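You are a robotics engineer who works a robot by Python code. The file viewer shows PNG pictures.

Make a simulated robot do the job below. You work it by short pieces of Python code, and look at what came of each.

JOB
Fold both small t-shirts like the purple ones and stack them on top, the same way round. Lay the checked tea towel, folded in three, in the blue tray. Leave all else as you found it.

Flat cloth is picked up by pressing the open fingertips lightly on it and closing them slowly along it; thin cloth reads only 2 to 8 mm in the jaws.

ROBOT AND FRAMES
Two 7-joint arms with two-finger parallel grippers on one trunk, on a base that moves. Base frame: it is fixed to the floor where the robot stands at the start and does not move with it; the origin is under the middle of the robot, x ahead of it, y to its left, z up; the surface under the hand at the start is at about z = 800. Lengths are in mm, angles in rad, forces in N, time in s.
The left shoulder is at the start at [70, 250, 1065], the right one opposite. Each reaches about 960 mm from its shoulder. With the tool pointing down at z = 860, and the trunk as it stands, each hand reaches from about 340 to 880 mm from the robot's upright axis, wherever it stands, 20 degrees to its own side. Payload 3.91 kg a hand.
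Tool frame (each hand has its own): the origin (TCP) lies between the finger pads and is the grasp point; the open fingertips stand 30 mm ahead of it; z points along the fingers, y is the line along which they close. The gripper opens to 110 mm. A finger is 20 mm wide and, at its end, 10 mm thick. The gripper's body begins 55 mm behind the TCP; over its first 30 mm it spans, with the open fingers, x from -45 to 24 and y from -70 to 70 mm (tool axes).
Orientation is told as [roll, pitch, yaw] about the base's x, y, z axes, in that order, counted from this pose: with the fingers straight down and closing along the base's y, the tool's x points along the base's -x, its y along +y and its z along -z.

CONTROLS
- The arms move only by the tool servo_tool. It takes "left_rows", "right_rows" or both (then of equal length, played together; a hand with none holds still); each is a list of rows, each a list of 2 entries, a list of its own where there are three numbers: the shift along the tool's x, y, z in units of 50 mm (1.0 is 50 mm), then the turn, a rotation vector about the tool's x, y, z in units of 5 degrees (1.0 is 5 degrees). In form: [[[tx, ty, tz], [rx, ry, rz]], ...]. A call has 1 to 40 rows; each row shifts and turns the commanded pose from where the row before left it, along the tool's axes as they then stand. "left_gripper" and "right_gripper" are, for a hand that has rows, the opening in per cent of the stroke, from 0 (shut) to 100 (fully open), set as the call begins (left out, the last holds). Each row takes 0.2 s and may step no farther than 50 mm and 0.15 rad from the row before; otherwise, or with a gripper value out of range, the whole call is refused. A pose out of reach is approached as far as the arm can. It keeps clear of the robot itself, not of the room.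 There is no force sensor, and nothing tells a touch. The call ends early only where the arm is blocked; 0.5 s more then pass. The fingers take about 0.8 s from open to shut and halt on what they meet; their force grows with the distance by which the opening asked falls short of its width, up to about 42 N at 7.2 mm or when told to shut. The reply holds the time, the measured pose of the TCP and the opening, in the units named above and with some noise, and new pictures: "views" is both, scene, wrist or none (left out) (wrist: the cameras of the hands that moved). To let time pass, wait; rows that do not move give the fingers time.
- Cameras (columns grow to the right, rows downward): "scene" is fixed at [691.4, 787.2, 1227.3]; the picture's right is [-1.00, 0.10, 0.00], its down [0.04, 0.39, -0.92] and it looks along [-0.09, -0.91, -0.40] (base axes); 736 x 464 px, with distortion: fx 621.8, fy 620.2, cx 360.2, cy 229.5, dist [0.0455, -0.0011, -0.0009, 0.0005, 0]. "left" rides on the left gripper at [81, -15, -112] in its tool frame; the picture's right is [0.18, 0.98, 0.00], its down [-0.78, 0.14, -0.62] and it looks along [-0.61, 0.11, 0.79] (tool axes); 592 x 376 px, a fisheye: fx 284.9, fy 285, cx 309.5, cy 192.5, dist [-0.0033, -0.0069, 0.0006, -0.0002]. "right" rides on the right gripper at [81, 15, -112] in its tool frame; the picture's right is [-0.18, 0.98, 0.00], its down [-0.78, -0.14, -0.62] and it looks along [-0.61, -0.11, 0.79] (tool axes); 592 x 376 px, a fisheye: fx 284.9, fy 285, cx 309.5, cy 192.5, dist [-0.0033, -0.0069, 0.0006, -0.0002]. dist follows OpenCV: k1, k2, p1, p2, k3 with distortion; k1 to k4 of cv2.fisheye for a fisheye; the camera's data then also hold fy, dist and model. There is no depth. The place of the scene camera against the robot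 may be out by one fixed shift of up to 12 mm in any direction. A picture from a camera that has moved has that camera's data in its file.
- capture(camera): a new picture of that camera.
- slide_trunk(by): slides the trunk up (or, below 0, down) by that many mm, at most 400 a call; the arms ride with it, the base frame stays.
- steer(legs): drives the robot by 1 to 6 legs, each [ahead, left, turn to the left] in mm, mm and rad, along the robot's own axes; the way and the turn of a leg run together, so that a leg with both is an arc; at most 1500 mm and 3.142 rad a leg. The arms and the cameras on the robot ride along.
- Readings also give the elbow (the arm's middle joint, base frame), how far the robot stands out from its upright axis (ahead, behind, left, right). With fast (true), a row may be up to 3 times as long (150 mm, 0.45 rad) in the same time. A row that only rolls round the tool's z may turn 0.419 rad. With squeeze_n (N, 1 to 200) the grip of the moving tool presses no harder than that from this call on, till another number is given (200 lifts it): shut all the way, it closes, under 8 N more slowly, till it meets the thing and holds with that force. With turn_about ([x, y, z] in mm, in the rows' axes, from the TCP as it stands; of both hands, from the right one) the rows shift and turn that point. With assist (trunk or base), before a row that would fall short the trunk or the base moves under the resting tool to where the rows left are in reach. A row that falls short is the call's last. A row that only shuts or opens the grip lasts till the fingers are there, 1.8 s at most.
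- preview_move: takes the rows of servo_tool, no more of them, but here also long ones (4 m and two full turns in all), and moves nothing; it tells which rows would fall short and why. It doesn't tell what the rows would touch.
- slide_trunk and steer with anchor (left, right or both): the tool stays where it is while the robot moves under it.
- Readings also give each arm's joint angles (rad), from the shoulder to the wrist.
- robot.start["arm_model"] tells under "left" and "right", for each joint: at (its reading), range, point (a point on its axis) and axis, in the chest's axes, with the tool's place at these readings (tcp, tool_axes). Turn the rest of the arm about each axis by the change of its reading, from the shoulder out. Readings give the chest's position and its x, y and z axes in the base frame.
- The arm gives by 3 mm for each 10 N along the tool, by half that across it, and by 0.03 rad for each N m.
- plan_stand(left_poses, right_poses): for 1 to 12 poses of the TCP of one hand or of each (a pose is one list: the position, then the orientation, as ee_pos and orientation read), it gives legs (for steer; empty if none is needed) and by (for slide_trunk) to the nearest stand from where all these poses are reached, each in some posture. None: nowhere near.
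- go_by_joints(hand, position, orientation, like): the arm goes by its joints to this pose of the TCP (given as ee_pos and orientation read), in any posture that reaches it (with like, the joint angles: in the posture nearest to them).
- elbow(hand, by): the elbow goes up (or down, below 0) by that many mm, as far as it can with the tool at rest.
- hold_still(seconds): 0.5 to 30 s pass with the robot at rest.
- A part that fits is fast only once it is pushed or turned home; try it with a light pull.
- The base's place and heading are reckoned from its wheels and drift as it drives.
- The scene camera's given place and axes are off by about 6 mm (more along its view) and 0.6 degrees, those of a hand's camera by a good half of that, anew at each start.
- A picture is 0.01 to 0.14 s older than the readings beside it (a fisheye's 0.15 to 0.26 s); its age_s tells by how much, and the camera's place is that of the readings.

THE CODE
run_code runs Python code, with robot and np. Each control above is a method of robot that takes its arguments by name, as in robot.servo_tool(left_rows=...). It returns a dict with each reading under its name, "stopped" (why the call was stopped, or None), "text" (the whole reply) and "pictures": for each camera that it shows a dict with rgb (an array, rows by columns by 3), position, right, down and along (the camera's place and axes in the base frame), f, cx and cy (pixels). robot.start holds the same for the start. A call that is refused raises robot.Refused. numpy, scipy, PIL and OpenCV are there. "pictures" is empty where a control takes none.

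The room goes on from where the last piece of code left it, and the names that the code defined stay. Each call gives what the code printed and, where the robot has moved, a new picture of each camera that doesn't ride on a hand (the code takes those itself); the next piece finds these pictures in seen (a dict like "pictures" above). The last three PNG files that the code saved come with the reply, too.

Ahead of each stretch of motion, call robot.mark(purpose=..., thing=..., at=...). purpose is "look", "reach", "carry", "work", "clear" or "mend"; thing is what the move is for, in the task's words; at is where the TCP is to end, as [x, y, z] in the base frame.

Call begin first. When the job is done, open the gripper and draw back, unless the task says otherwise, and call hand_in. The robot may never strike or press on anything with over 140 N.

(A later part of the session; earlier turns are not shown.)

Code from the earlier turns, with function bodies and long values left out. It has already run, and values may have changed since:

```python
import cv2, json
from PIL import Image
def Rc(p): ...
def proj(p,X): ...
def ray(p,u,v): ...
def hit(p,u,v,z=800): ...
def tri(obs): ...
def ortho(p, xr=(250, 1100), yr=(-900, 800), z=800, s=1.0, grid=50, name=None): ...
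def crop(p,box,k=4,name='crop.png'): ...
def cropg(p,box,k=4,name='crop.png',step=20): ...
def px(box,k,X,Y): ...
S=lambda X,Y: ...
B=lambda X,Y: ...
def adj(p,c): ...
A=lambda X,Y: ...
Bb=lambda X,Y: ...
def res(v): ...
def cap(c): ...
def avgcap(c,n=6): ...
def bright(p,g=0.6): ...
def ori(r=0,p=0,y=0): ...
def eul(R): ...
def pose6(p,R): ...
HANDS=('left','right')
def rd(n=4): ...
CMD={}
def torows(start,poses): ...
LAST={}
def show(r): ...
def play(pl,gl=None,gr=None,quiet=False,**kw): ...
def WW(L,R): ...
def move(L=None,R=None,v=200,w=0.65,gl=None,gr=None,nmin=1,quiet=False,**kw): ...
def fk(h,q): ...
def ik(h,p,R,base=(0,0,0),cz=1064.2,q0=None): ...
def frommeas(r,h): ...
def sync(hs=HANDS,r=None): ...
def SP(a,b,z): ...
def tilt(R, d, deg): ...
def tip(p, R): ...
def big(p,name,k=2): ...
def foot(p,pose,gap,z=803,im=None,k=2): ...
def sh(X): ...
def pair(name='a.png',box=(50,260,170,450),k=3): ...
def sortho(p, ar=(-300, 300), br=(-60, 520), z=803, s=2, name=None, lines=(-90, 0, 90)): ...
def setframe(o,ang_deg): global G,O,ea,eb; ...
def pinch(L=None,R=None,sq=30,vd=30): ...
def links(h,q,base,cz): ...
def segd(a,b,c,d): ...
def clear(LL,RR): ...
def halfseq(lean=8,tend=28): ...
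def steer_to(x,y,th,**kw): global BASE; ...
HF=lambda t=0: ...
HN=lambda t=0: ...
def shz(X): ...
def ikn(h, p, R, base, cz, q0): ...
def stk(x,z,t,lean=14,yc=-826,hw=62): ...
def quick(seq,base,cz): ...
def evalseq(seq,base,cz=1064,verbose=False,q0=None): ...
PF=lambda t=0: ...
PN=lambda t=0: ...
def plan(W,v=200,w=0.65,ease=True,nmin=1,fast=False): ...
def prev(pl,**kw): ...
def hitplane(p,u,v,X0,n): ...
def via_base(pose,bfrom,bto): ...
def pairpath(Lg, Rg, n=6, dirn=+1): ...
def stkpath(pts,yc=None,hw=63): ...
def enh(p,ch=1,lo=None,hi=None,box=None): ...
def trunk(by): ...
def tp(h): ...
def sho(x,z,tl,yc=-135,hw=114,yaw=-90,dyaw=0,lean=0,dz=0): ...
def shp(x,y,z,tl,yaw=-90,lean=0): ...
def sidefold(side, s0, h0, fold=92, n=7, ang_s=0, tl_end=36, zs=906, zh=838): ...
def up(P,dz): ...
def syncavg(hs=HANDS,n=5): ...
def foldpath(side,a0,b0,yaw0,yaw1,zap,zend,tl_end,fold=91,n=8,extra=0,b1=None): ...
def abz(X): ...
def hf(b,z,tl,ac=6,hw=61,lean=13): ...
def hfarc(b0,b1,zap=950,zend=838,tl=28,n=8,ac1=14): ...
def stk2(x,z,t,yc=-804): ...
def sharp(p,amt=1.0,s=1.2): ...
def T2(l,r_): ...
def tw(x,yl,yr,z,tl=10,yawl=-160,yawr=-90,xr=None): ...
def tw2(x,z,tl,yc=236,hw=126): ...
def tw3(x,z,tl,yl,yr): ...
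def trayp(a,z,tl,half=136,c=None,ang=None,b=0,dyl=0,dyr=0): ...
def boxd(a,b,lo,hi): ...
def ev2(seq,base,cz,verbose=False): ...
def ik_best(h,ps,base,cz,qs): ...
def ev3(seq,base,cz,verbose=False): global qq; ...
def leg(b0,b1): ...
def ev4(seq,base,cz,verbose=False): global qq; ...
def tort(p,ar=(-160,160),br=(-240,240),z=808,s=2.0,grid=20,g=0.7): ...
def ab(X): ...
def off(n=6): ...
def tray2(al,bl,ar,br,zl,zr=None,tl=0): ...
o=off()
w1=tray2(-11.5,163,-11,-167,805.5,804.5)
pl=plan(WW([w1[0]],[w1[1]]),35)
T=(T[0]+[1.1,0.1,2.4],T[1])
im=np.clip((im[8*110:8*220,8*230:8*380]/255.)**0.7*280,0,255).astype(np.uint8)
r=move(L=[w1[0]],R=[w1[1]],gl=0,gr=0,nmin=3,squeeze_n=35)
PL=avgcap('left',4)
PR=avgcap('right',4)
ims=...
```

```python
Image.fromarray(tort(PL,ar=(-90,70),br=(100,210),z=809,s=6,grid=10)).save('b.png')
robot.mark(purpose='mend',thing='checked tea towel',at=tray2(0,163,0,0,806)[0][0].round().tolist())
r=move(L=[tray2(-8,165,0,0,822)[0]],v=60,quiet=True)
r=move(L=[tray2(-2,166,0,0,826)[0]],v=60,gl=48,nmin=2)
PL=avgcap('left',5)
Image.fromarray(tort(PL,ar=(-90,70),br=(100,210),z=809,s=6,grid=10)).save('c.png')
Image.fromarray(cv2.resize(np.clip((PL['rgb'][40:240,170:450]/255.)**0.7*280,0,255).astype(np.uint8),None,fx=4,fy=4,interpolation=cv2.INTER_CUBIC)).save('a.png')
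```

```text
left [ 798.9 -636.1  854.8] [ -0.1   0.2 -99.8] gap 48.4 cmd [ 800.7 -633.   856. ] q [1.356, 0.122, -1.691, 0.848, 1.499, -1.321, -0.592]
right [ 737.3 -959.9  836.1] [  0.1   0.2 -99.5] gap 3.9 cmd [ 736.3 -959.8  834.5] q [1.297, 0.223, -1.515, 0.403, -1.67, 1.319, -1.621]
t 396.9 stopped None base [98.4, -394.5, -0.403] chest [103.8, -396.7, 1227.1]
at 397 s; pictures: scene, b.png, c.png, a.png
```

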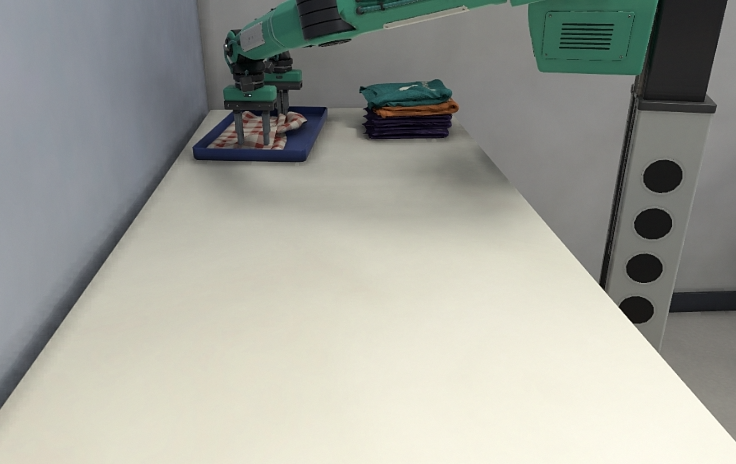

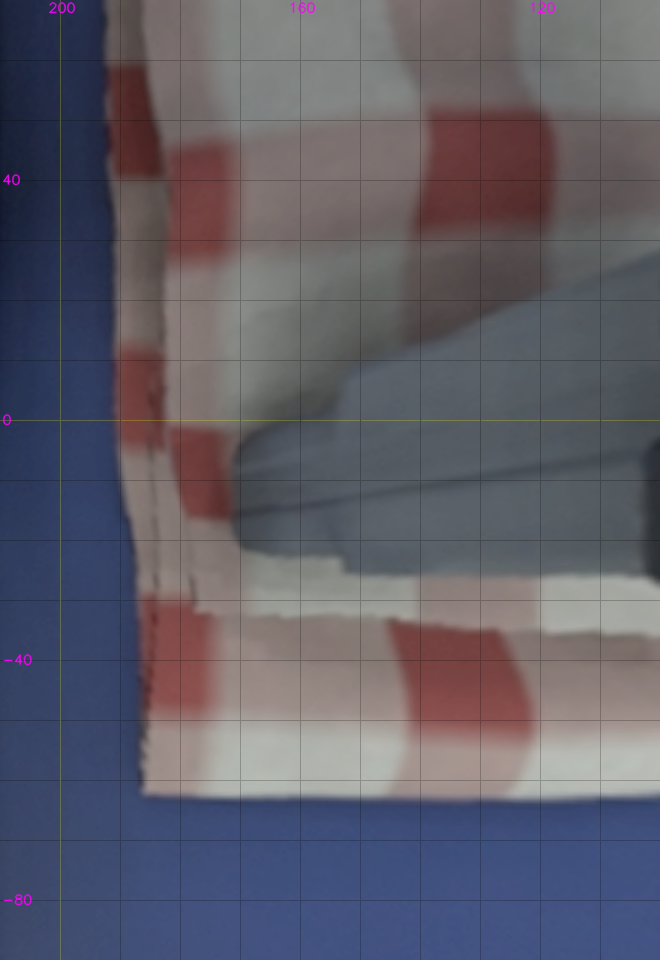

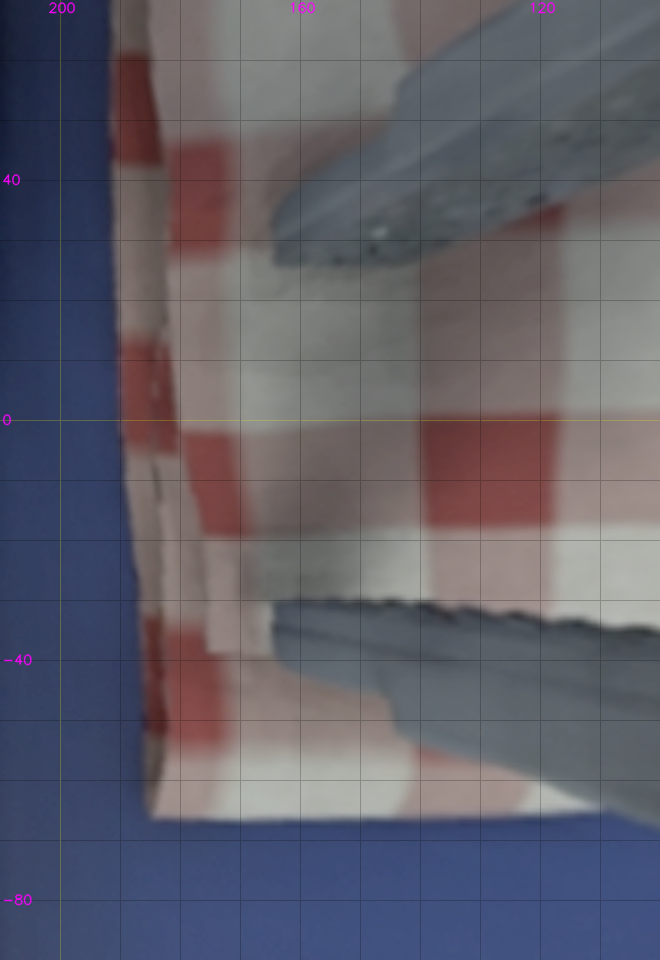

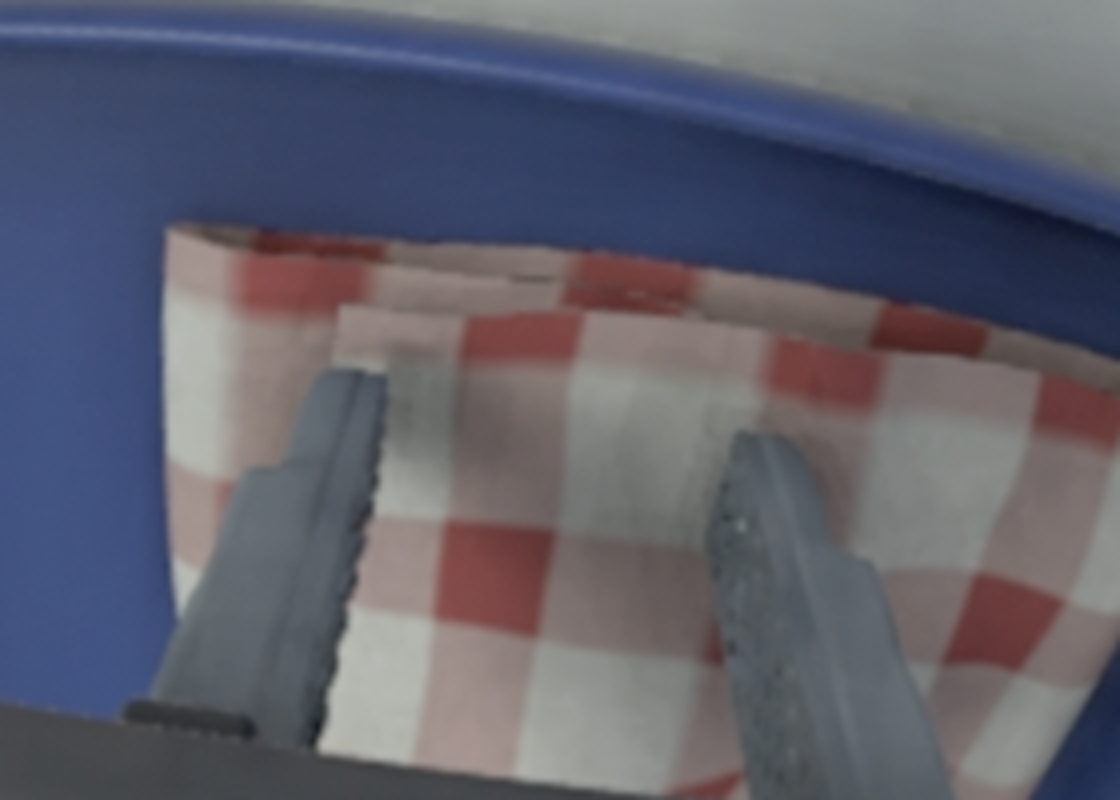

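```python
wl=tray2(-6.5,166,0,0,805.5,tl=1)[0]
robot.mark(purpose='mend',thing='checked tea towel',at=wl[0].round().tolist())
r=move(L=[tray2(-6.5,166,0,0,820,tl=1)[0],wl],v=[40,30],gl=55,quiet=True); print(off(3))
PL=avgcap('left',3); a=PL['rgb'][40:240,170:450]
r=move(L=[wl],gl=0,nmin=3,squeeze_n=35)
PL=avgcap('left',3); b=PL['rgb'][40:240,170:450]
Image.fromarray(cv2.resize(np.clip((np.hstack([a,b])/255.)**0.7*280,0,255).astype(np.uint8),None,fx=2.4,fy=2.4,interpolation=cv2.INTER_CUBIC)).save('a.png')
```

```text
{'left': array([ 0.1, -0.8,  2.4]), 'right': array([0.7, 0.3, 2. ])}
left [ 795.1 -634.1  838.1] [  1.   -0.2 -99.8] gap 2.3 cmd [ 795.8 -632.2  835.5] q [1.33, 0.126, -1.695, 0.86, 1.47, -1.286, -0.574]
right [ 736.4 -960.7  836.4] [  0.1   0.2 -99.5] gap 3.9 cmd [ 736.3 -959.8  834.5] q [1.297, 0.22, -1.515, 0.398, -1.669, 1.318, -1.623]
t 400.4 stopped None base [98.4, -394.5, -0.403] chest [102.5, -395.3, 1227.8]
at 400 s; pictures: scene, a.png
```

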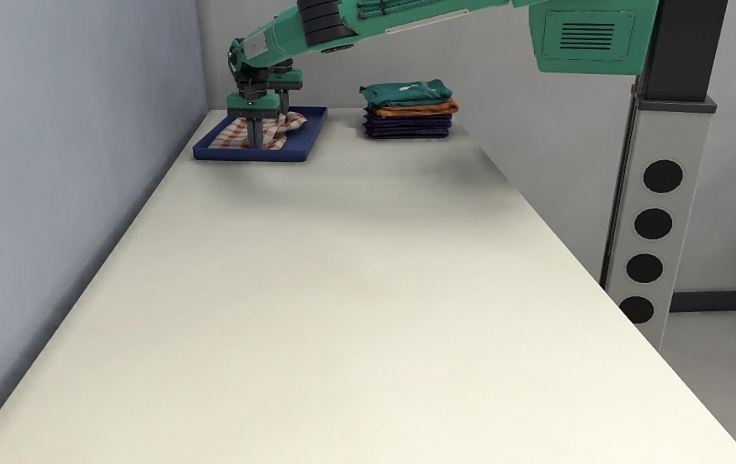

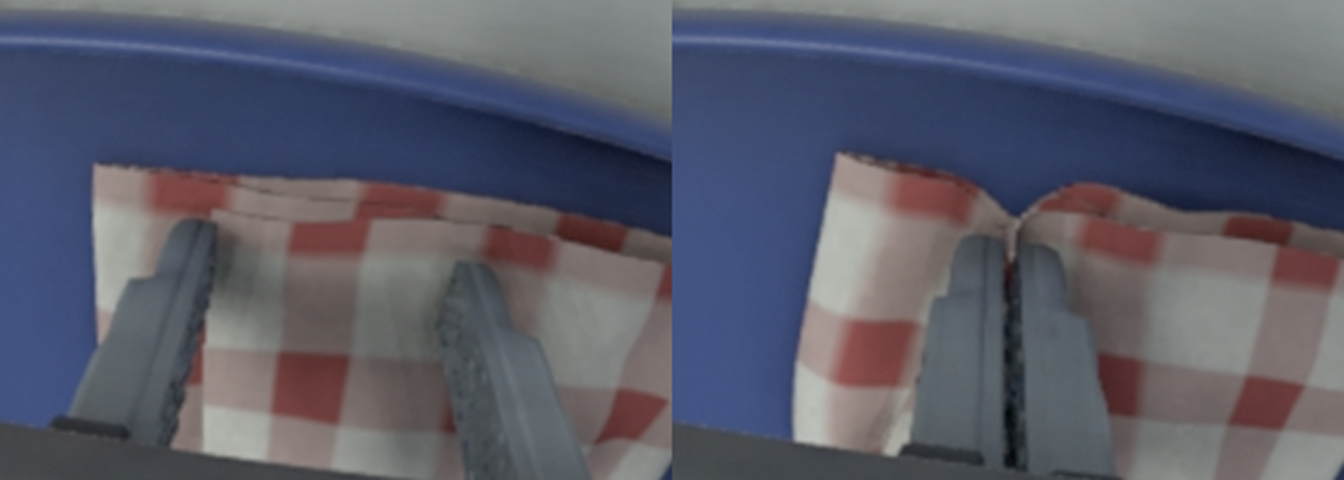

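```python
w=tray2(2,164,-2,-165,868,880,tl=3)
robot.mark(purpose='mend',thing='checked tea towel',at=w[0][0].round().tolist())
pl=plan(WW([w[0]],[w[1]]),80)
if prev(pl):
    r=play(pl)
    PL=avgcap('left',4);PR=avgcap('right',4);PS=avgcap('scene',5)
    Image.fromarray(np.clip((np.hstack([PL['rgb'],PR['rgb']])/255.)**0.7*280,0,255).astype(np.uint8)).save('b.png')
    Image.fromarray(cv2.resize(PS['rgb'][70:170,185:335],None,fx=8,fy=8,interpolation=cv2.INTER_CUBIC)).save('c.png')
    ims=[cv2.resize(np.clip((p['rgb'][10:240,170:450]/255.)**0.7*280,0,255).astype(np.uint8),None,fx=2.4,fy=2.4,interpolation=cv2.INTER_CUBIC) for p in (PL,PR)]
    Image.fromarray(np.hstack(ims)).save('a.png')
```

```text
6 rows: every row is in reach
left [ 800.9 -637.1  896. ] [  3.    0.  -99.6] gap 2.1 cmd [ 802.8 -635.4  898. ] q [1.417, 0.162, -1.691, 0.956, 1.48, -1.335, -0.518]
right [ 744.9 -959.5  910.1] [  2.9   0.3 -99.5] gap 3.8 cmd [ 744.  -959.1  910. ] q [1.384, 0.34, -1.51, 0.649, -1.676, 1.374, -1.496]
t 402.8 stopped None base [98.4, -394.5, -0.403] chest [104.0, -395.9, 1227.1]
at 403 s; pictures: scene, b.png, c.png, a.png
```

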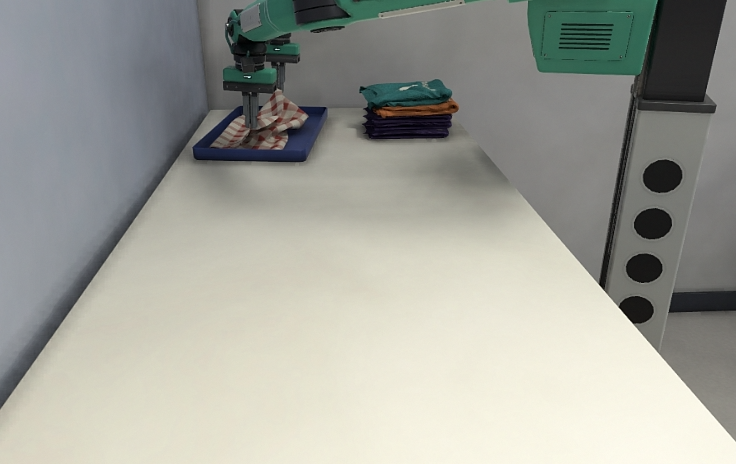

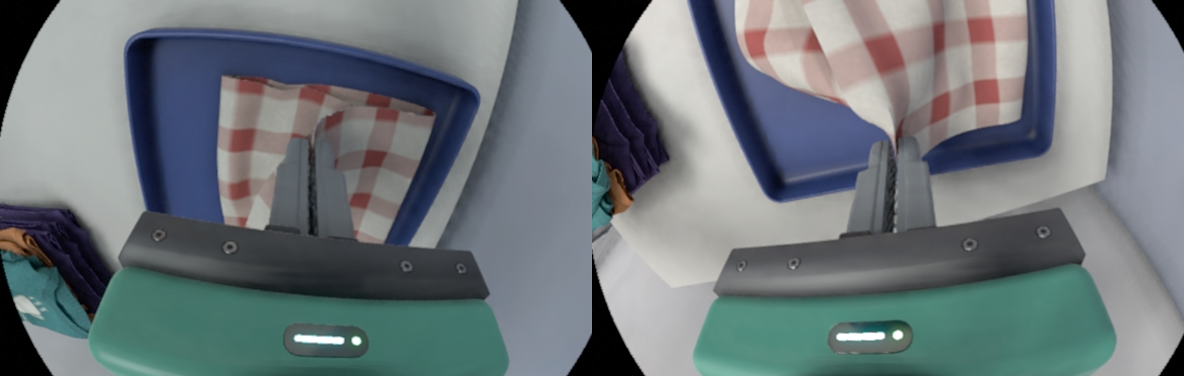

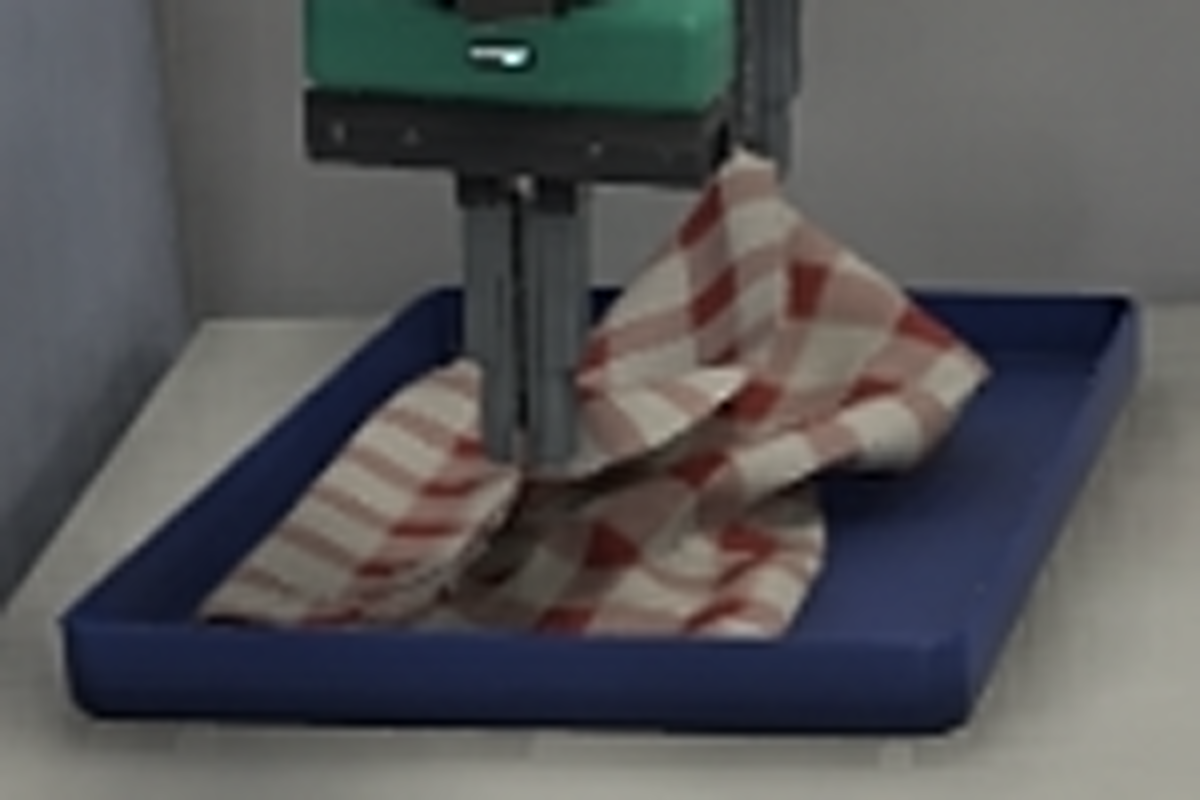

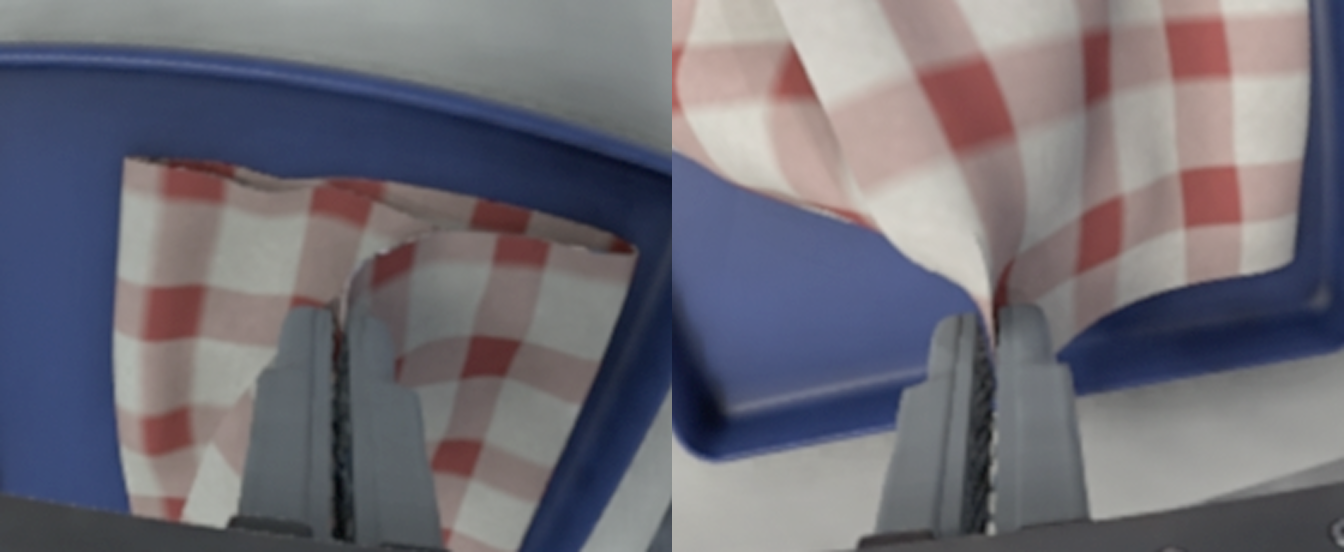

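```python
w=tray2(20,164,18,-165,958,972,tl=8)
pl=plan(WW([w[0]],[w[1]]),100)
def look3():
    global PL,PR,PS
    PL=avgcap('left',4);PR=avgcap('right',4);PS=avgcap('scene',6)
    Image.fromarray(np.clip((np.hstack([PL['rgb'],PR['rgb']])/255.)**0.7*280,0,255).astype(np.uint8)).save('b.png')
    Image.fromarray(cv2.resize(np.clip((PS['rgb'][0:170,180:340]/255.)**0.75*290,0,255).astype(np.uint8),None,fx=6,fy=6,interpolation=cv2.INTER_CUBIC)).save('c.png')
    ims=[cv2.resize(np.clip((p['rgb'][0:240,170:450]/255.)**0.7*280,0,255).astype(np.uint8),None,fx=2.4,fy=2.4,interpolation=cv2.INTER_CUBIC) for p in (PL,PR)]
    Image.fromarray(np.hstack(ims)).save('a.png')
if prev(pl):
    robot.mark(purpose='mend',thing='checked tea towel',at=w[0][0].round().tolist())
    r=play(pl); look3()
```

```text
6 rows: every row is in reach
left [ 816.8 -641.7  986.6] [  7.7  -0.1 -99.9] gap 2.1 cmd [ 818.  -637.9  987.7] q [1.546, 0.192, -1.67, 1.028, 1.482, -1.4, -0.487]
right [ 759.8 -964.8 1000.2] [  7.8   0.4 -99.3] gap 3.8 cmd [ 761.1 -962.  1001.7] q [1.496, 0.387, -1.485, 0.744, -1.672, 1.417, -1.454]
t 404.5 stopped None base [98.4, -394.5, -0.403] chest [103.6, -396.2, 1226.6]
at 405 s; pictures: scene, b.png, c.png, a.png
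```

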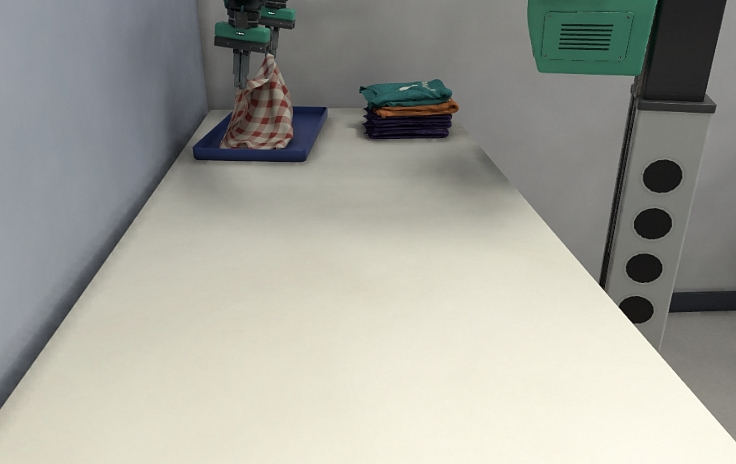

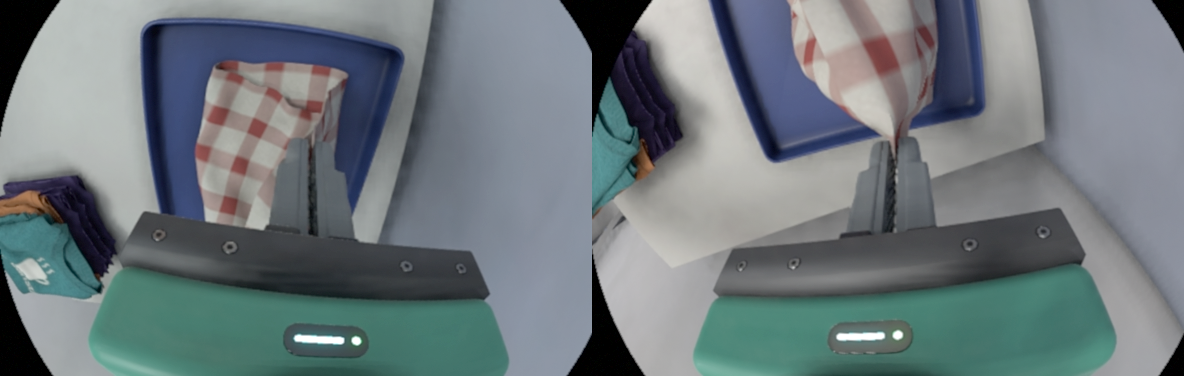

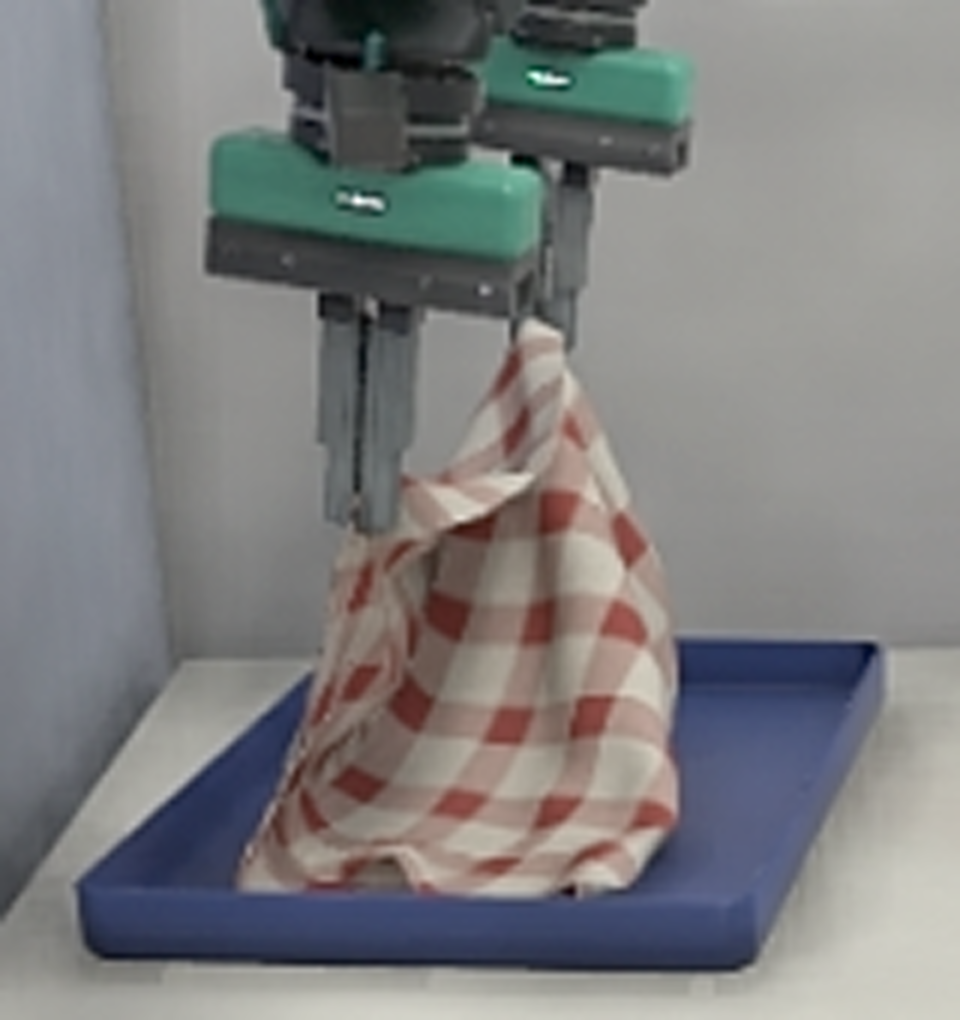

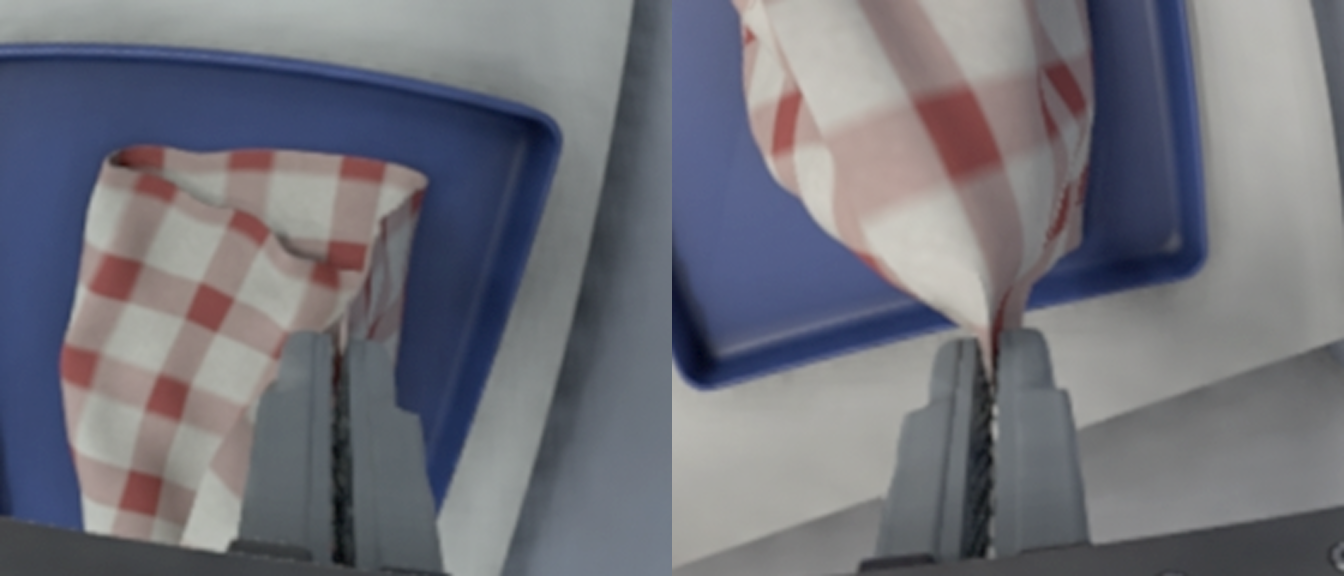

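```python
wp=[tray2(2,181,0,-146,896,902,tl=4),tray2(-4,179,-8,-149,862,850,tl=1),tray2(-5,158,-10,-168,850,812,tl=0)]
pl=plan(WW([w[0] for w in wp],[w[1] for w in wp]),[110,90,70])
print(np.round([np.linalg.norm((l[0]+30*l[1][:,2])-(r_[0]+30*r_[1][:,2])) for l,r_ in zip(pl['left'],pl['right'])]))
if prev(pl):
    robot.mark(purpose='mend',thing='checked tea towel',at=wp[-1][1][0].round().tolist())
    r=play(pl); look3()
```

```text
[329. 328. 327. 327. 327. 328. 328. 329. 329. 328. 328.]
11 rows: every row is in reach
left [ 796.4 -642.8  876.8] [  0.2   0.1 -99.7] gap 2.1 cmd [ 796.4 -640.4  880. ] q [1.395, 0.131, -1.7, 0.892, 1.522, -1.339, -0.559]
right [ 736.5 -962.8  839.8] [ -0.2   0.1 -99.5] gap 3.9 cmd [ 737.1 -961.   842. ] q [1.304, 0.239, -1.522, 0.431, -1.667, 1.328, -1.609]
t 408.1 stopped None base [98.4, -394.5, -0.403] chest [103.5, -396.2, 1227.0]
at 408 s; pictures: scene, b.png, c.png, a.png
```

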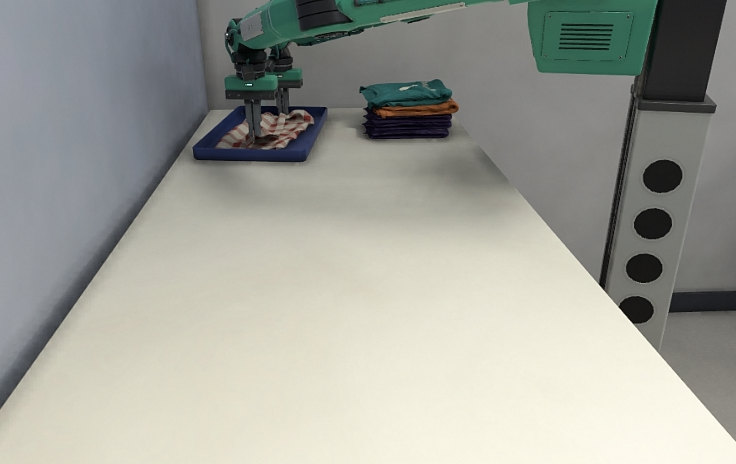

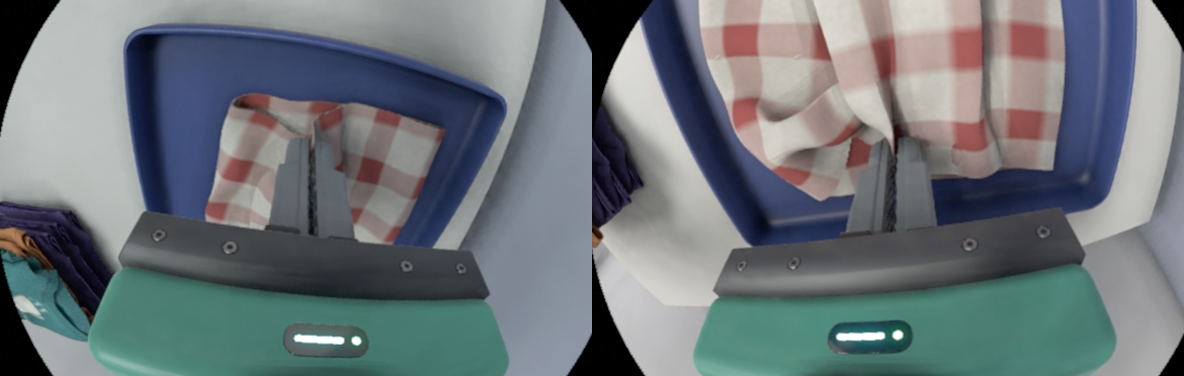

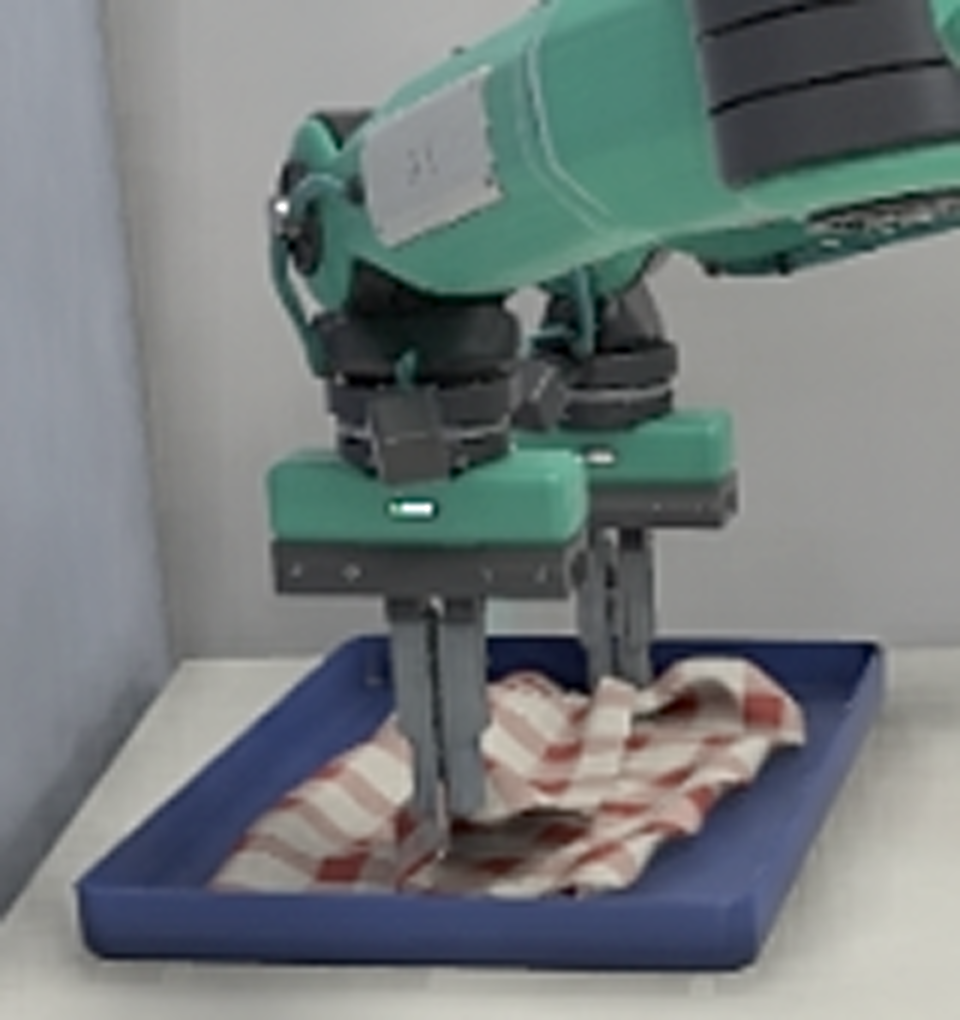

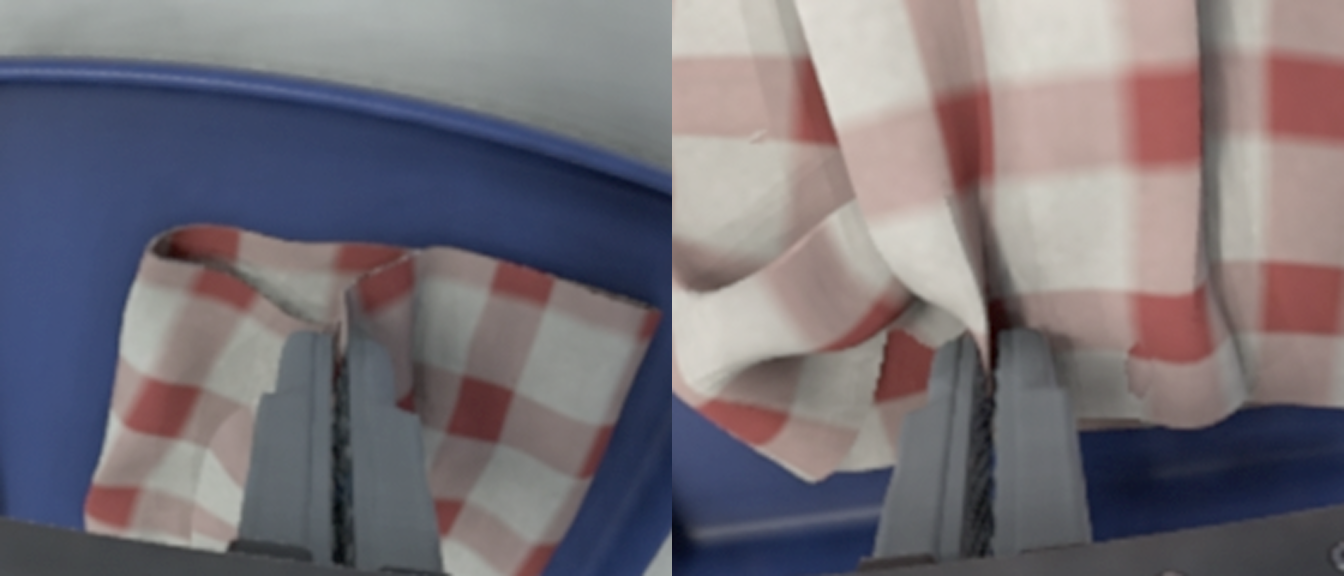

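```python
robot.mark(purpose='mend',thing='checked tea towel',at=CMD['right'][0].round().tolist())
wr=tray2(0,0,-10,-169,850,814)[1]
r=move(R=[wr],gr=18,nmin=2)
PR=avgcap('right',8)
Image.fromarray(cv2.resize(np.clip((PR['rgb'][80:220,220:380]/255.)**0.65*290,0,255).astype(np.uint8),None,fx=7,fy=7,interpolation=cv2.INTER_CUBIC)).save('a.png')
```

```text
left [ 796.5 -642.8  876.8] [  0.2   0.1 -99.7] gap 2.1 cmd [ 796.4 -640.4  880. ] q [1.396, 0.131, -1.7, 0.892, 1.522, -1.339, -0.559]
right [ 735.3 -963.6  841.6] [ -0.3   0.2 -99.5] gap 17.9 cmd [ 737. -962.  844.] q [1.307, 0.236, -1.52, 0.421, -1.665, 1.332, -1.616]
t 408.8 stopped None base [98.4, -394.5, -0.403] chest [103.7, -396.0, 1227.0]
at 409 s; pictures: scene, a.png
```

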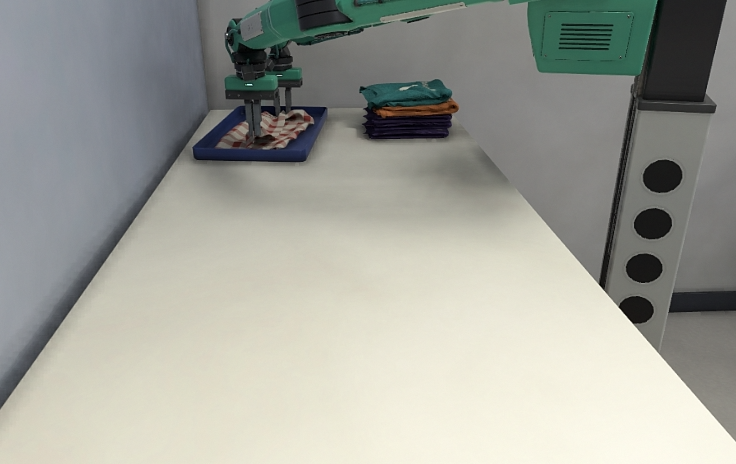

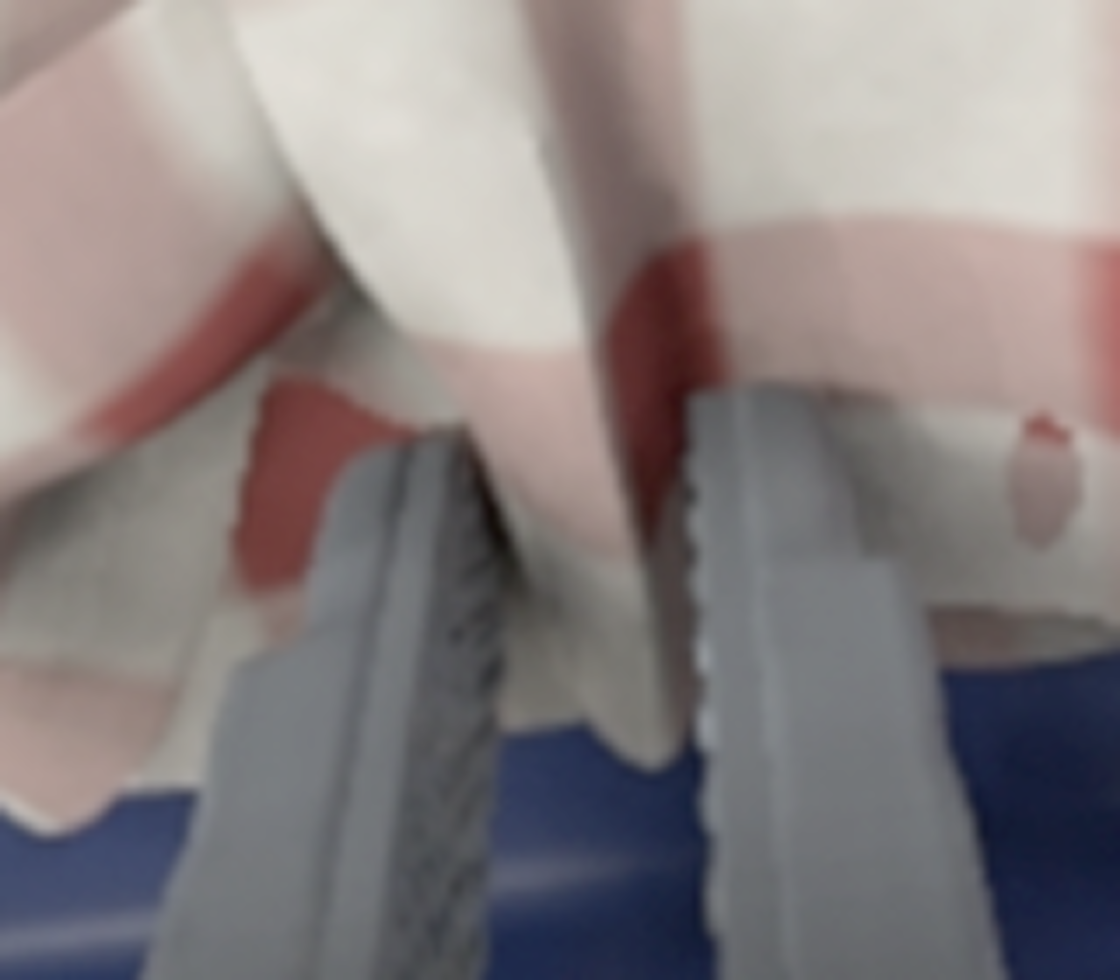

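```python
wr=tray2(0,0,-9,-178,850,815.5)[1]
robot.mark(purpose='mend',thing='checked tea towel',at=wr[0].round().tolist())
r=move(R=[wr],v=30,quiet=True)
PR=avgcap('right',4); a=PR['rgb'][80:220,220:380]
r=move(R=[wr],gr=0,nmin=3,squeeze_n=35)
PR=avgcap('right',4); b=PR['rgb'][80:220,220:380]
Image.fromarray(cv2.resize(np.clip((np.hstack([a,b])/255.)**0.65*290,0,255).astype(np.uint8),None,fx=4,fy=4,interpolation=cv2.INTER_CUBIC)).save('d.png')
if r['right_finger_gap']>1.2:
    w=tray2(2,162,-2,-172,882,892,tl=3)
    pl=plan(WW([w[0]],[w[1]]),80)
    if prev(pl):
        r=play(pl); look3()
        import os; os.remove('b.png'); Image.open('d.png').save('d2.png')
```

```text
left [ 796.3 -643.   876.8] [  0.2   0.1 -99.7] gap 2.1 cmd [ 796.4 -640.4  880. ] q [1.395, 0.131, -1.7, 0.892, 1.522, -1.339, -0.559]
right [ 735.1 -971.6  842.4] [ -0.1   0.1 -99.4] gap 3.1 cmd [ 736.4 -971.   845.5] q [1.309, 0.229, -1.518, 0.387, -1.662, 1.33, -1.646]
t 411.1 stopped None base [98.4, -394.5, -0.403] chest [103.5, -396.2, 1227.0]
6 rows: every row is in reach
left [ 802.2 -638.5  910.2] [  2.8   0.  -99.5] gap 2.1 cmd [ 802.4 -637.3  912. ] q [1.44, 0.166, -1.688, 0.962, 1.496, -1.356, -0.52]
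right [ 741.6 -966.   922.4] [  2.8   0.  -99.4] gap 3.1 cmd [ 742.8 -966.   922. ] q [1.403, 0.354, -1.515, 0.663, -1.67, 1.393, -1.497]
t 413.4 stopped None base [98.4, -394.5, -0.403] chest [103.6, -396.2, 1227.0]
at 414 s; pictures: scene, c.png, a.png, d2.png
```

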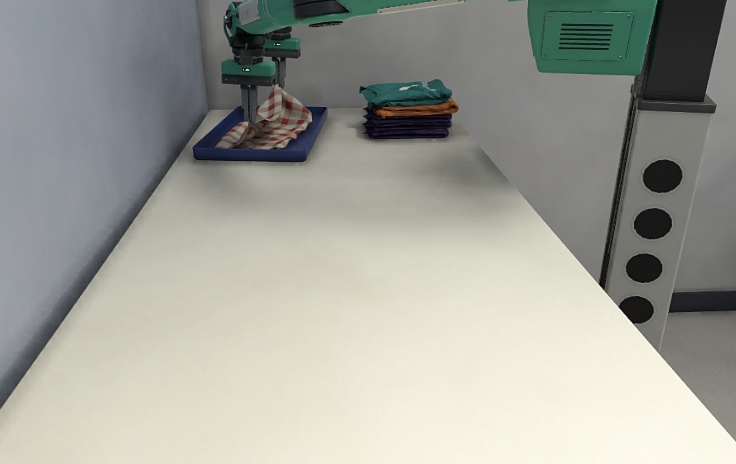

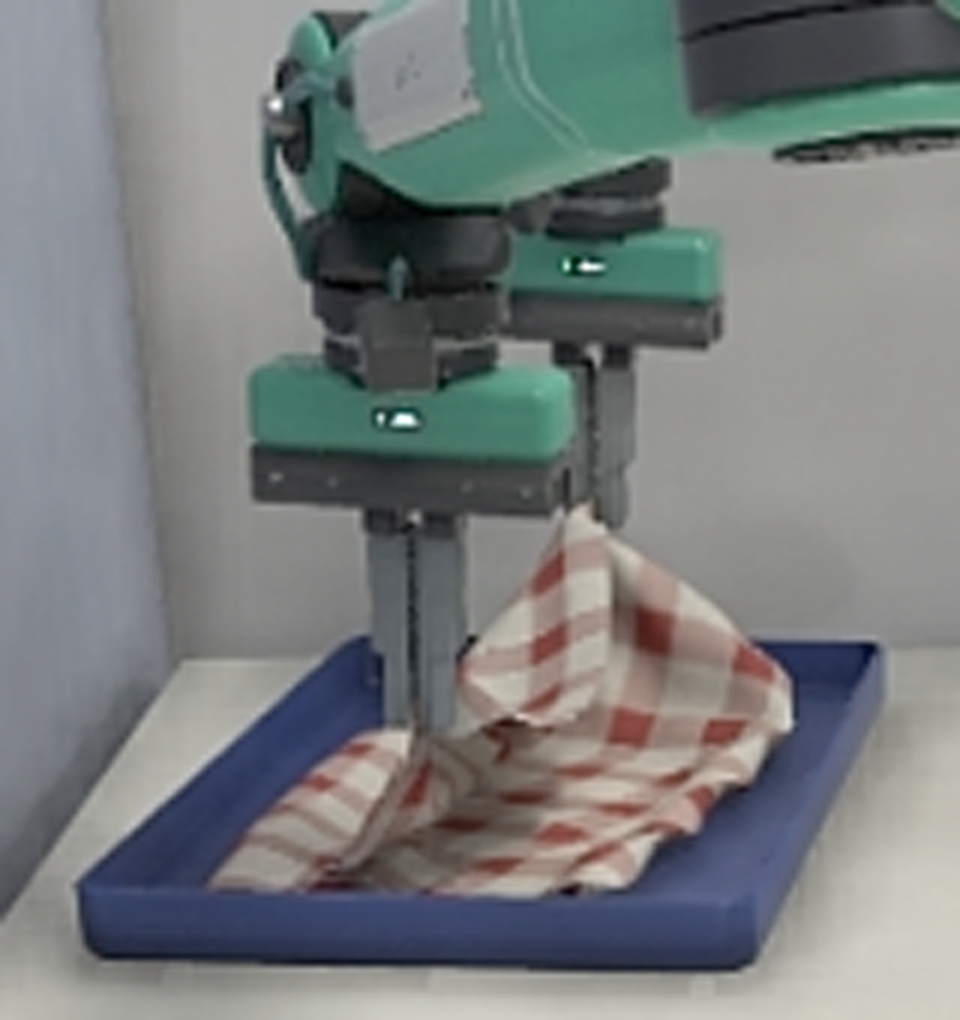

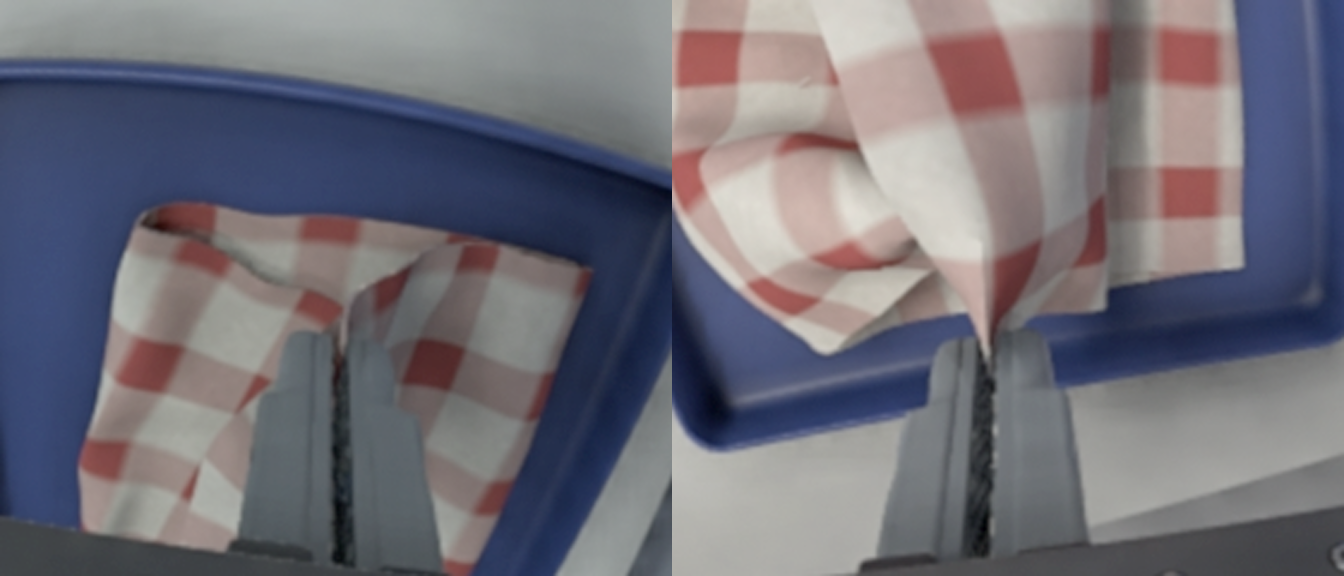

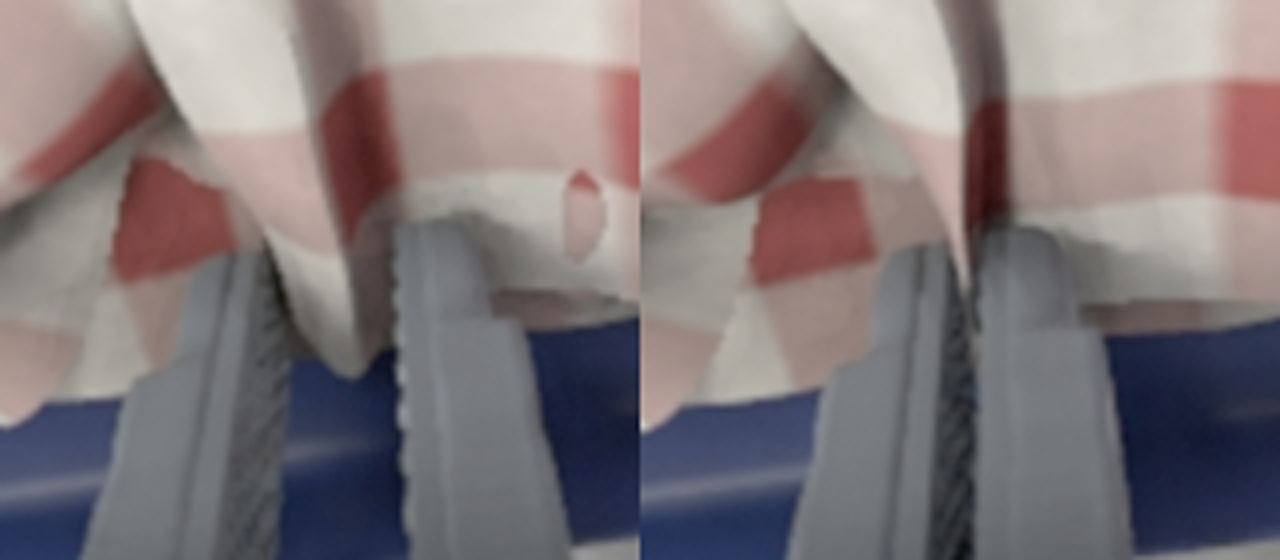

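```python
PS=avgcap('scene',14); PR=avgcap('right',10); PL=avgcap('left',6)
im=np.clip((PS['rgb'][75:155,225:325]/255.)**0.7*300,0,255).astype(np.uint8); im=cv2.resize(im,None,fx=12,fy=12,interpolation=cv2.INTER_LANCZOS4)
Image.fromarray(cv2.addWeighted(im,1.7,cv2.GaussianBlur(im,(0,0),8),-0.7,0)).save('c.png')
im=cv2.resize(np.clip((PR['rgb'][0:200,140:380]/255.)**0.8*290,0,255).astype(np.uint8),None,fx=5,fy=5,interpolation=cv2.INTER_LANCZOS4)
Image.fromarray(cv2.addWeighted(im,1.7,cv2.GaussianBlur(im,(0,0),5),-0.7,0)).save('a.png')
```

```text
at 414 s; pictures: c.png, a.png
```

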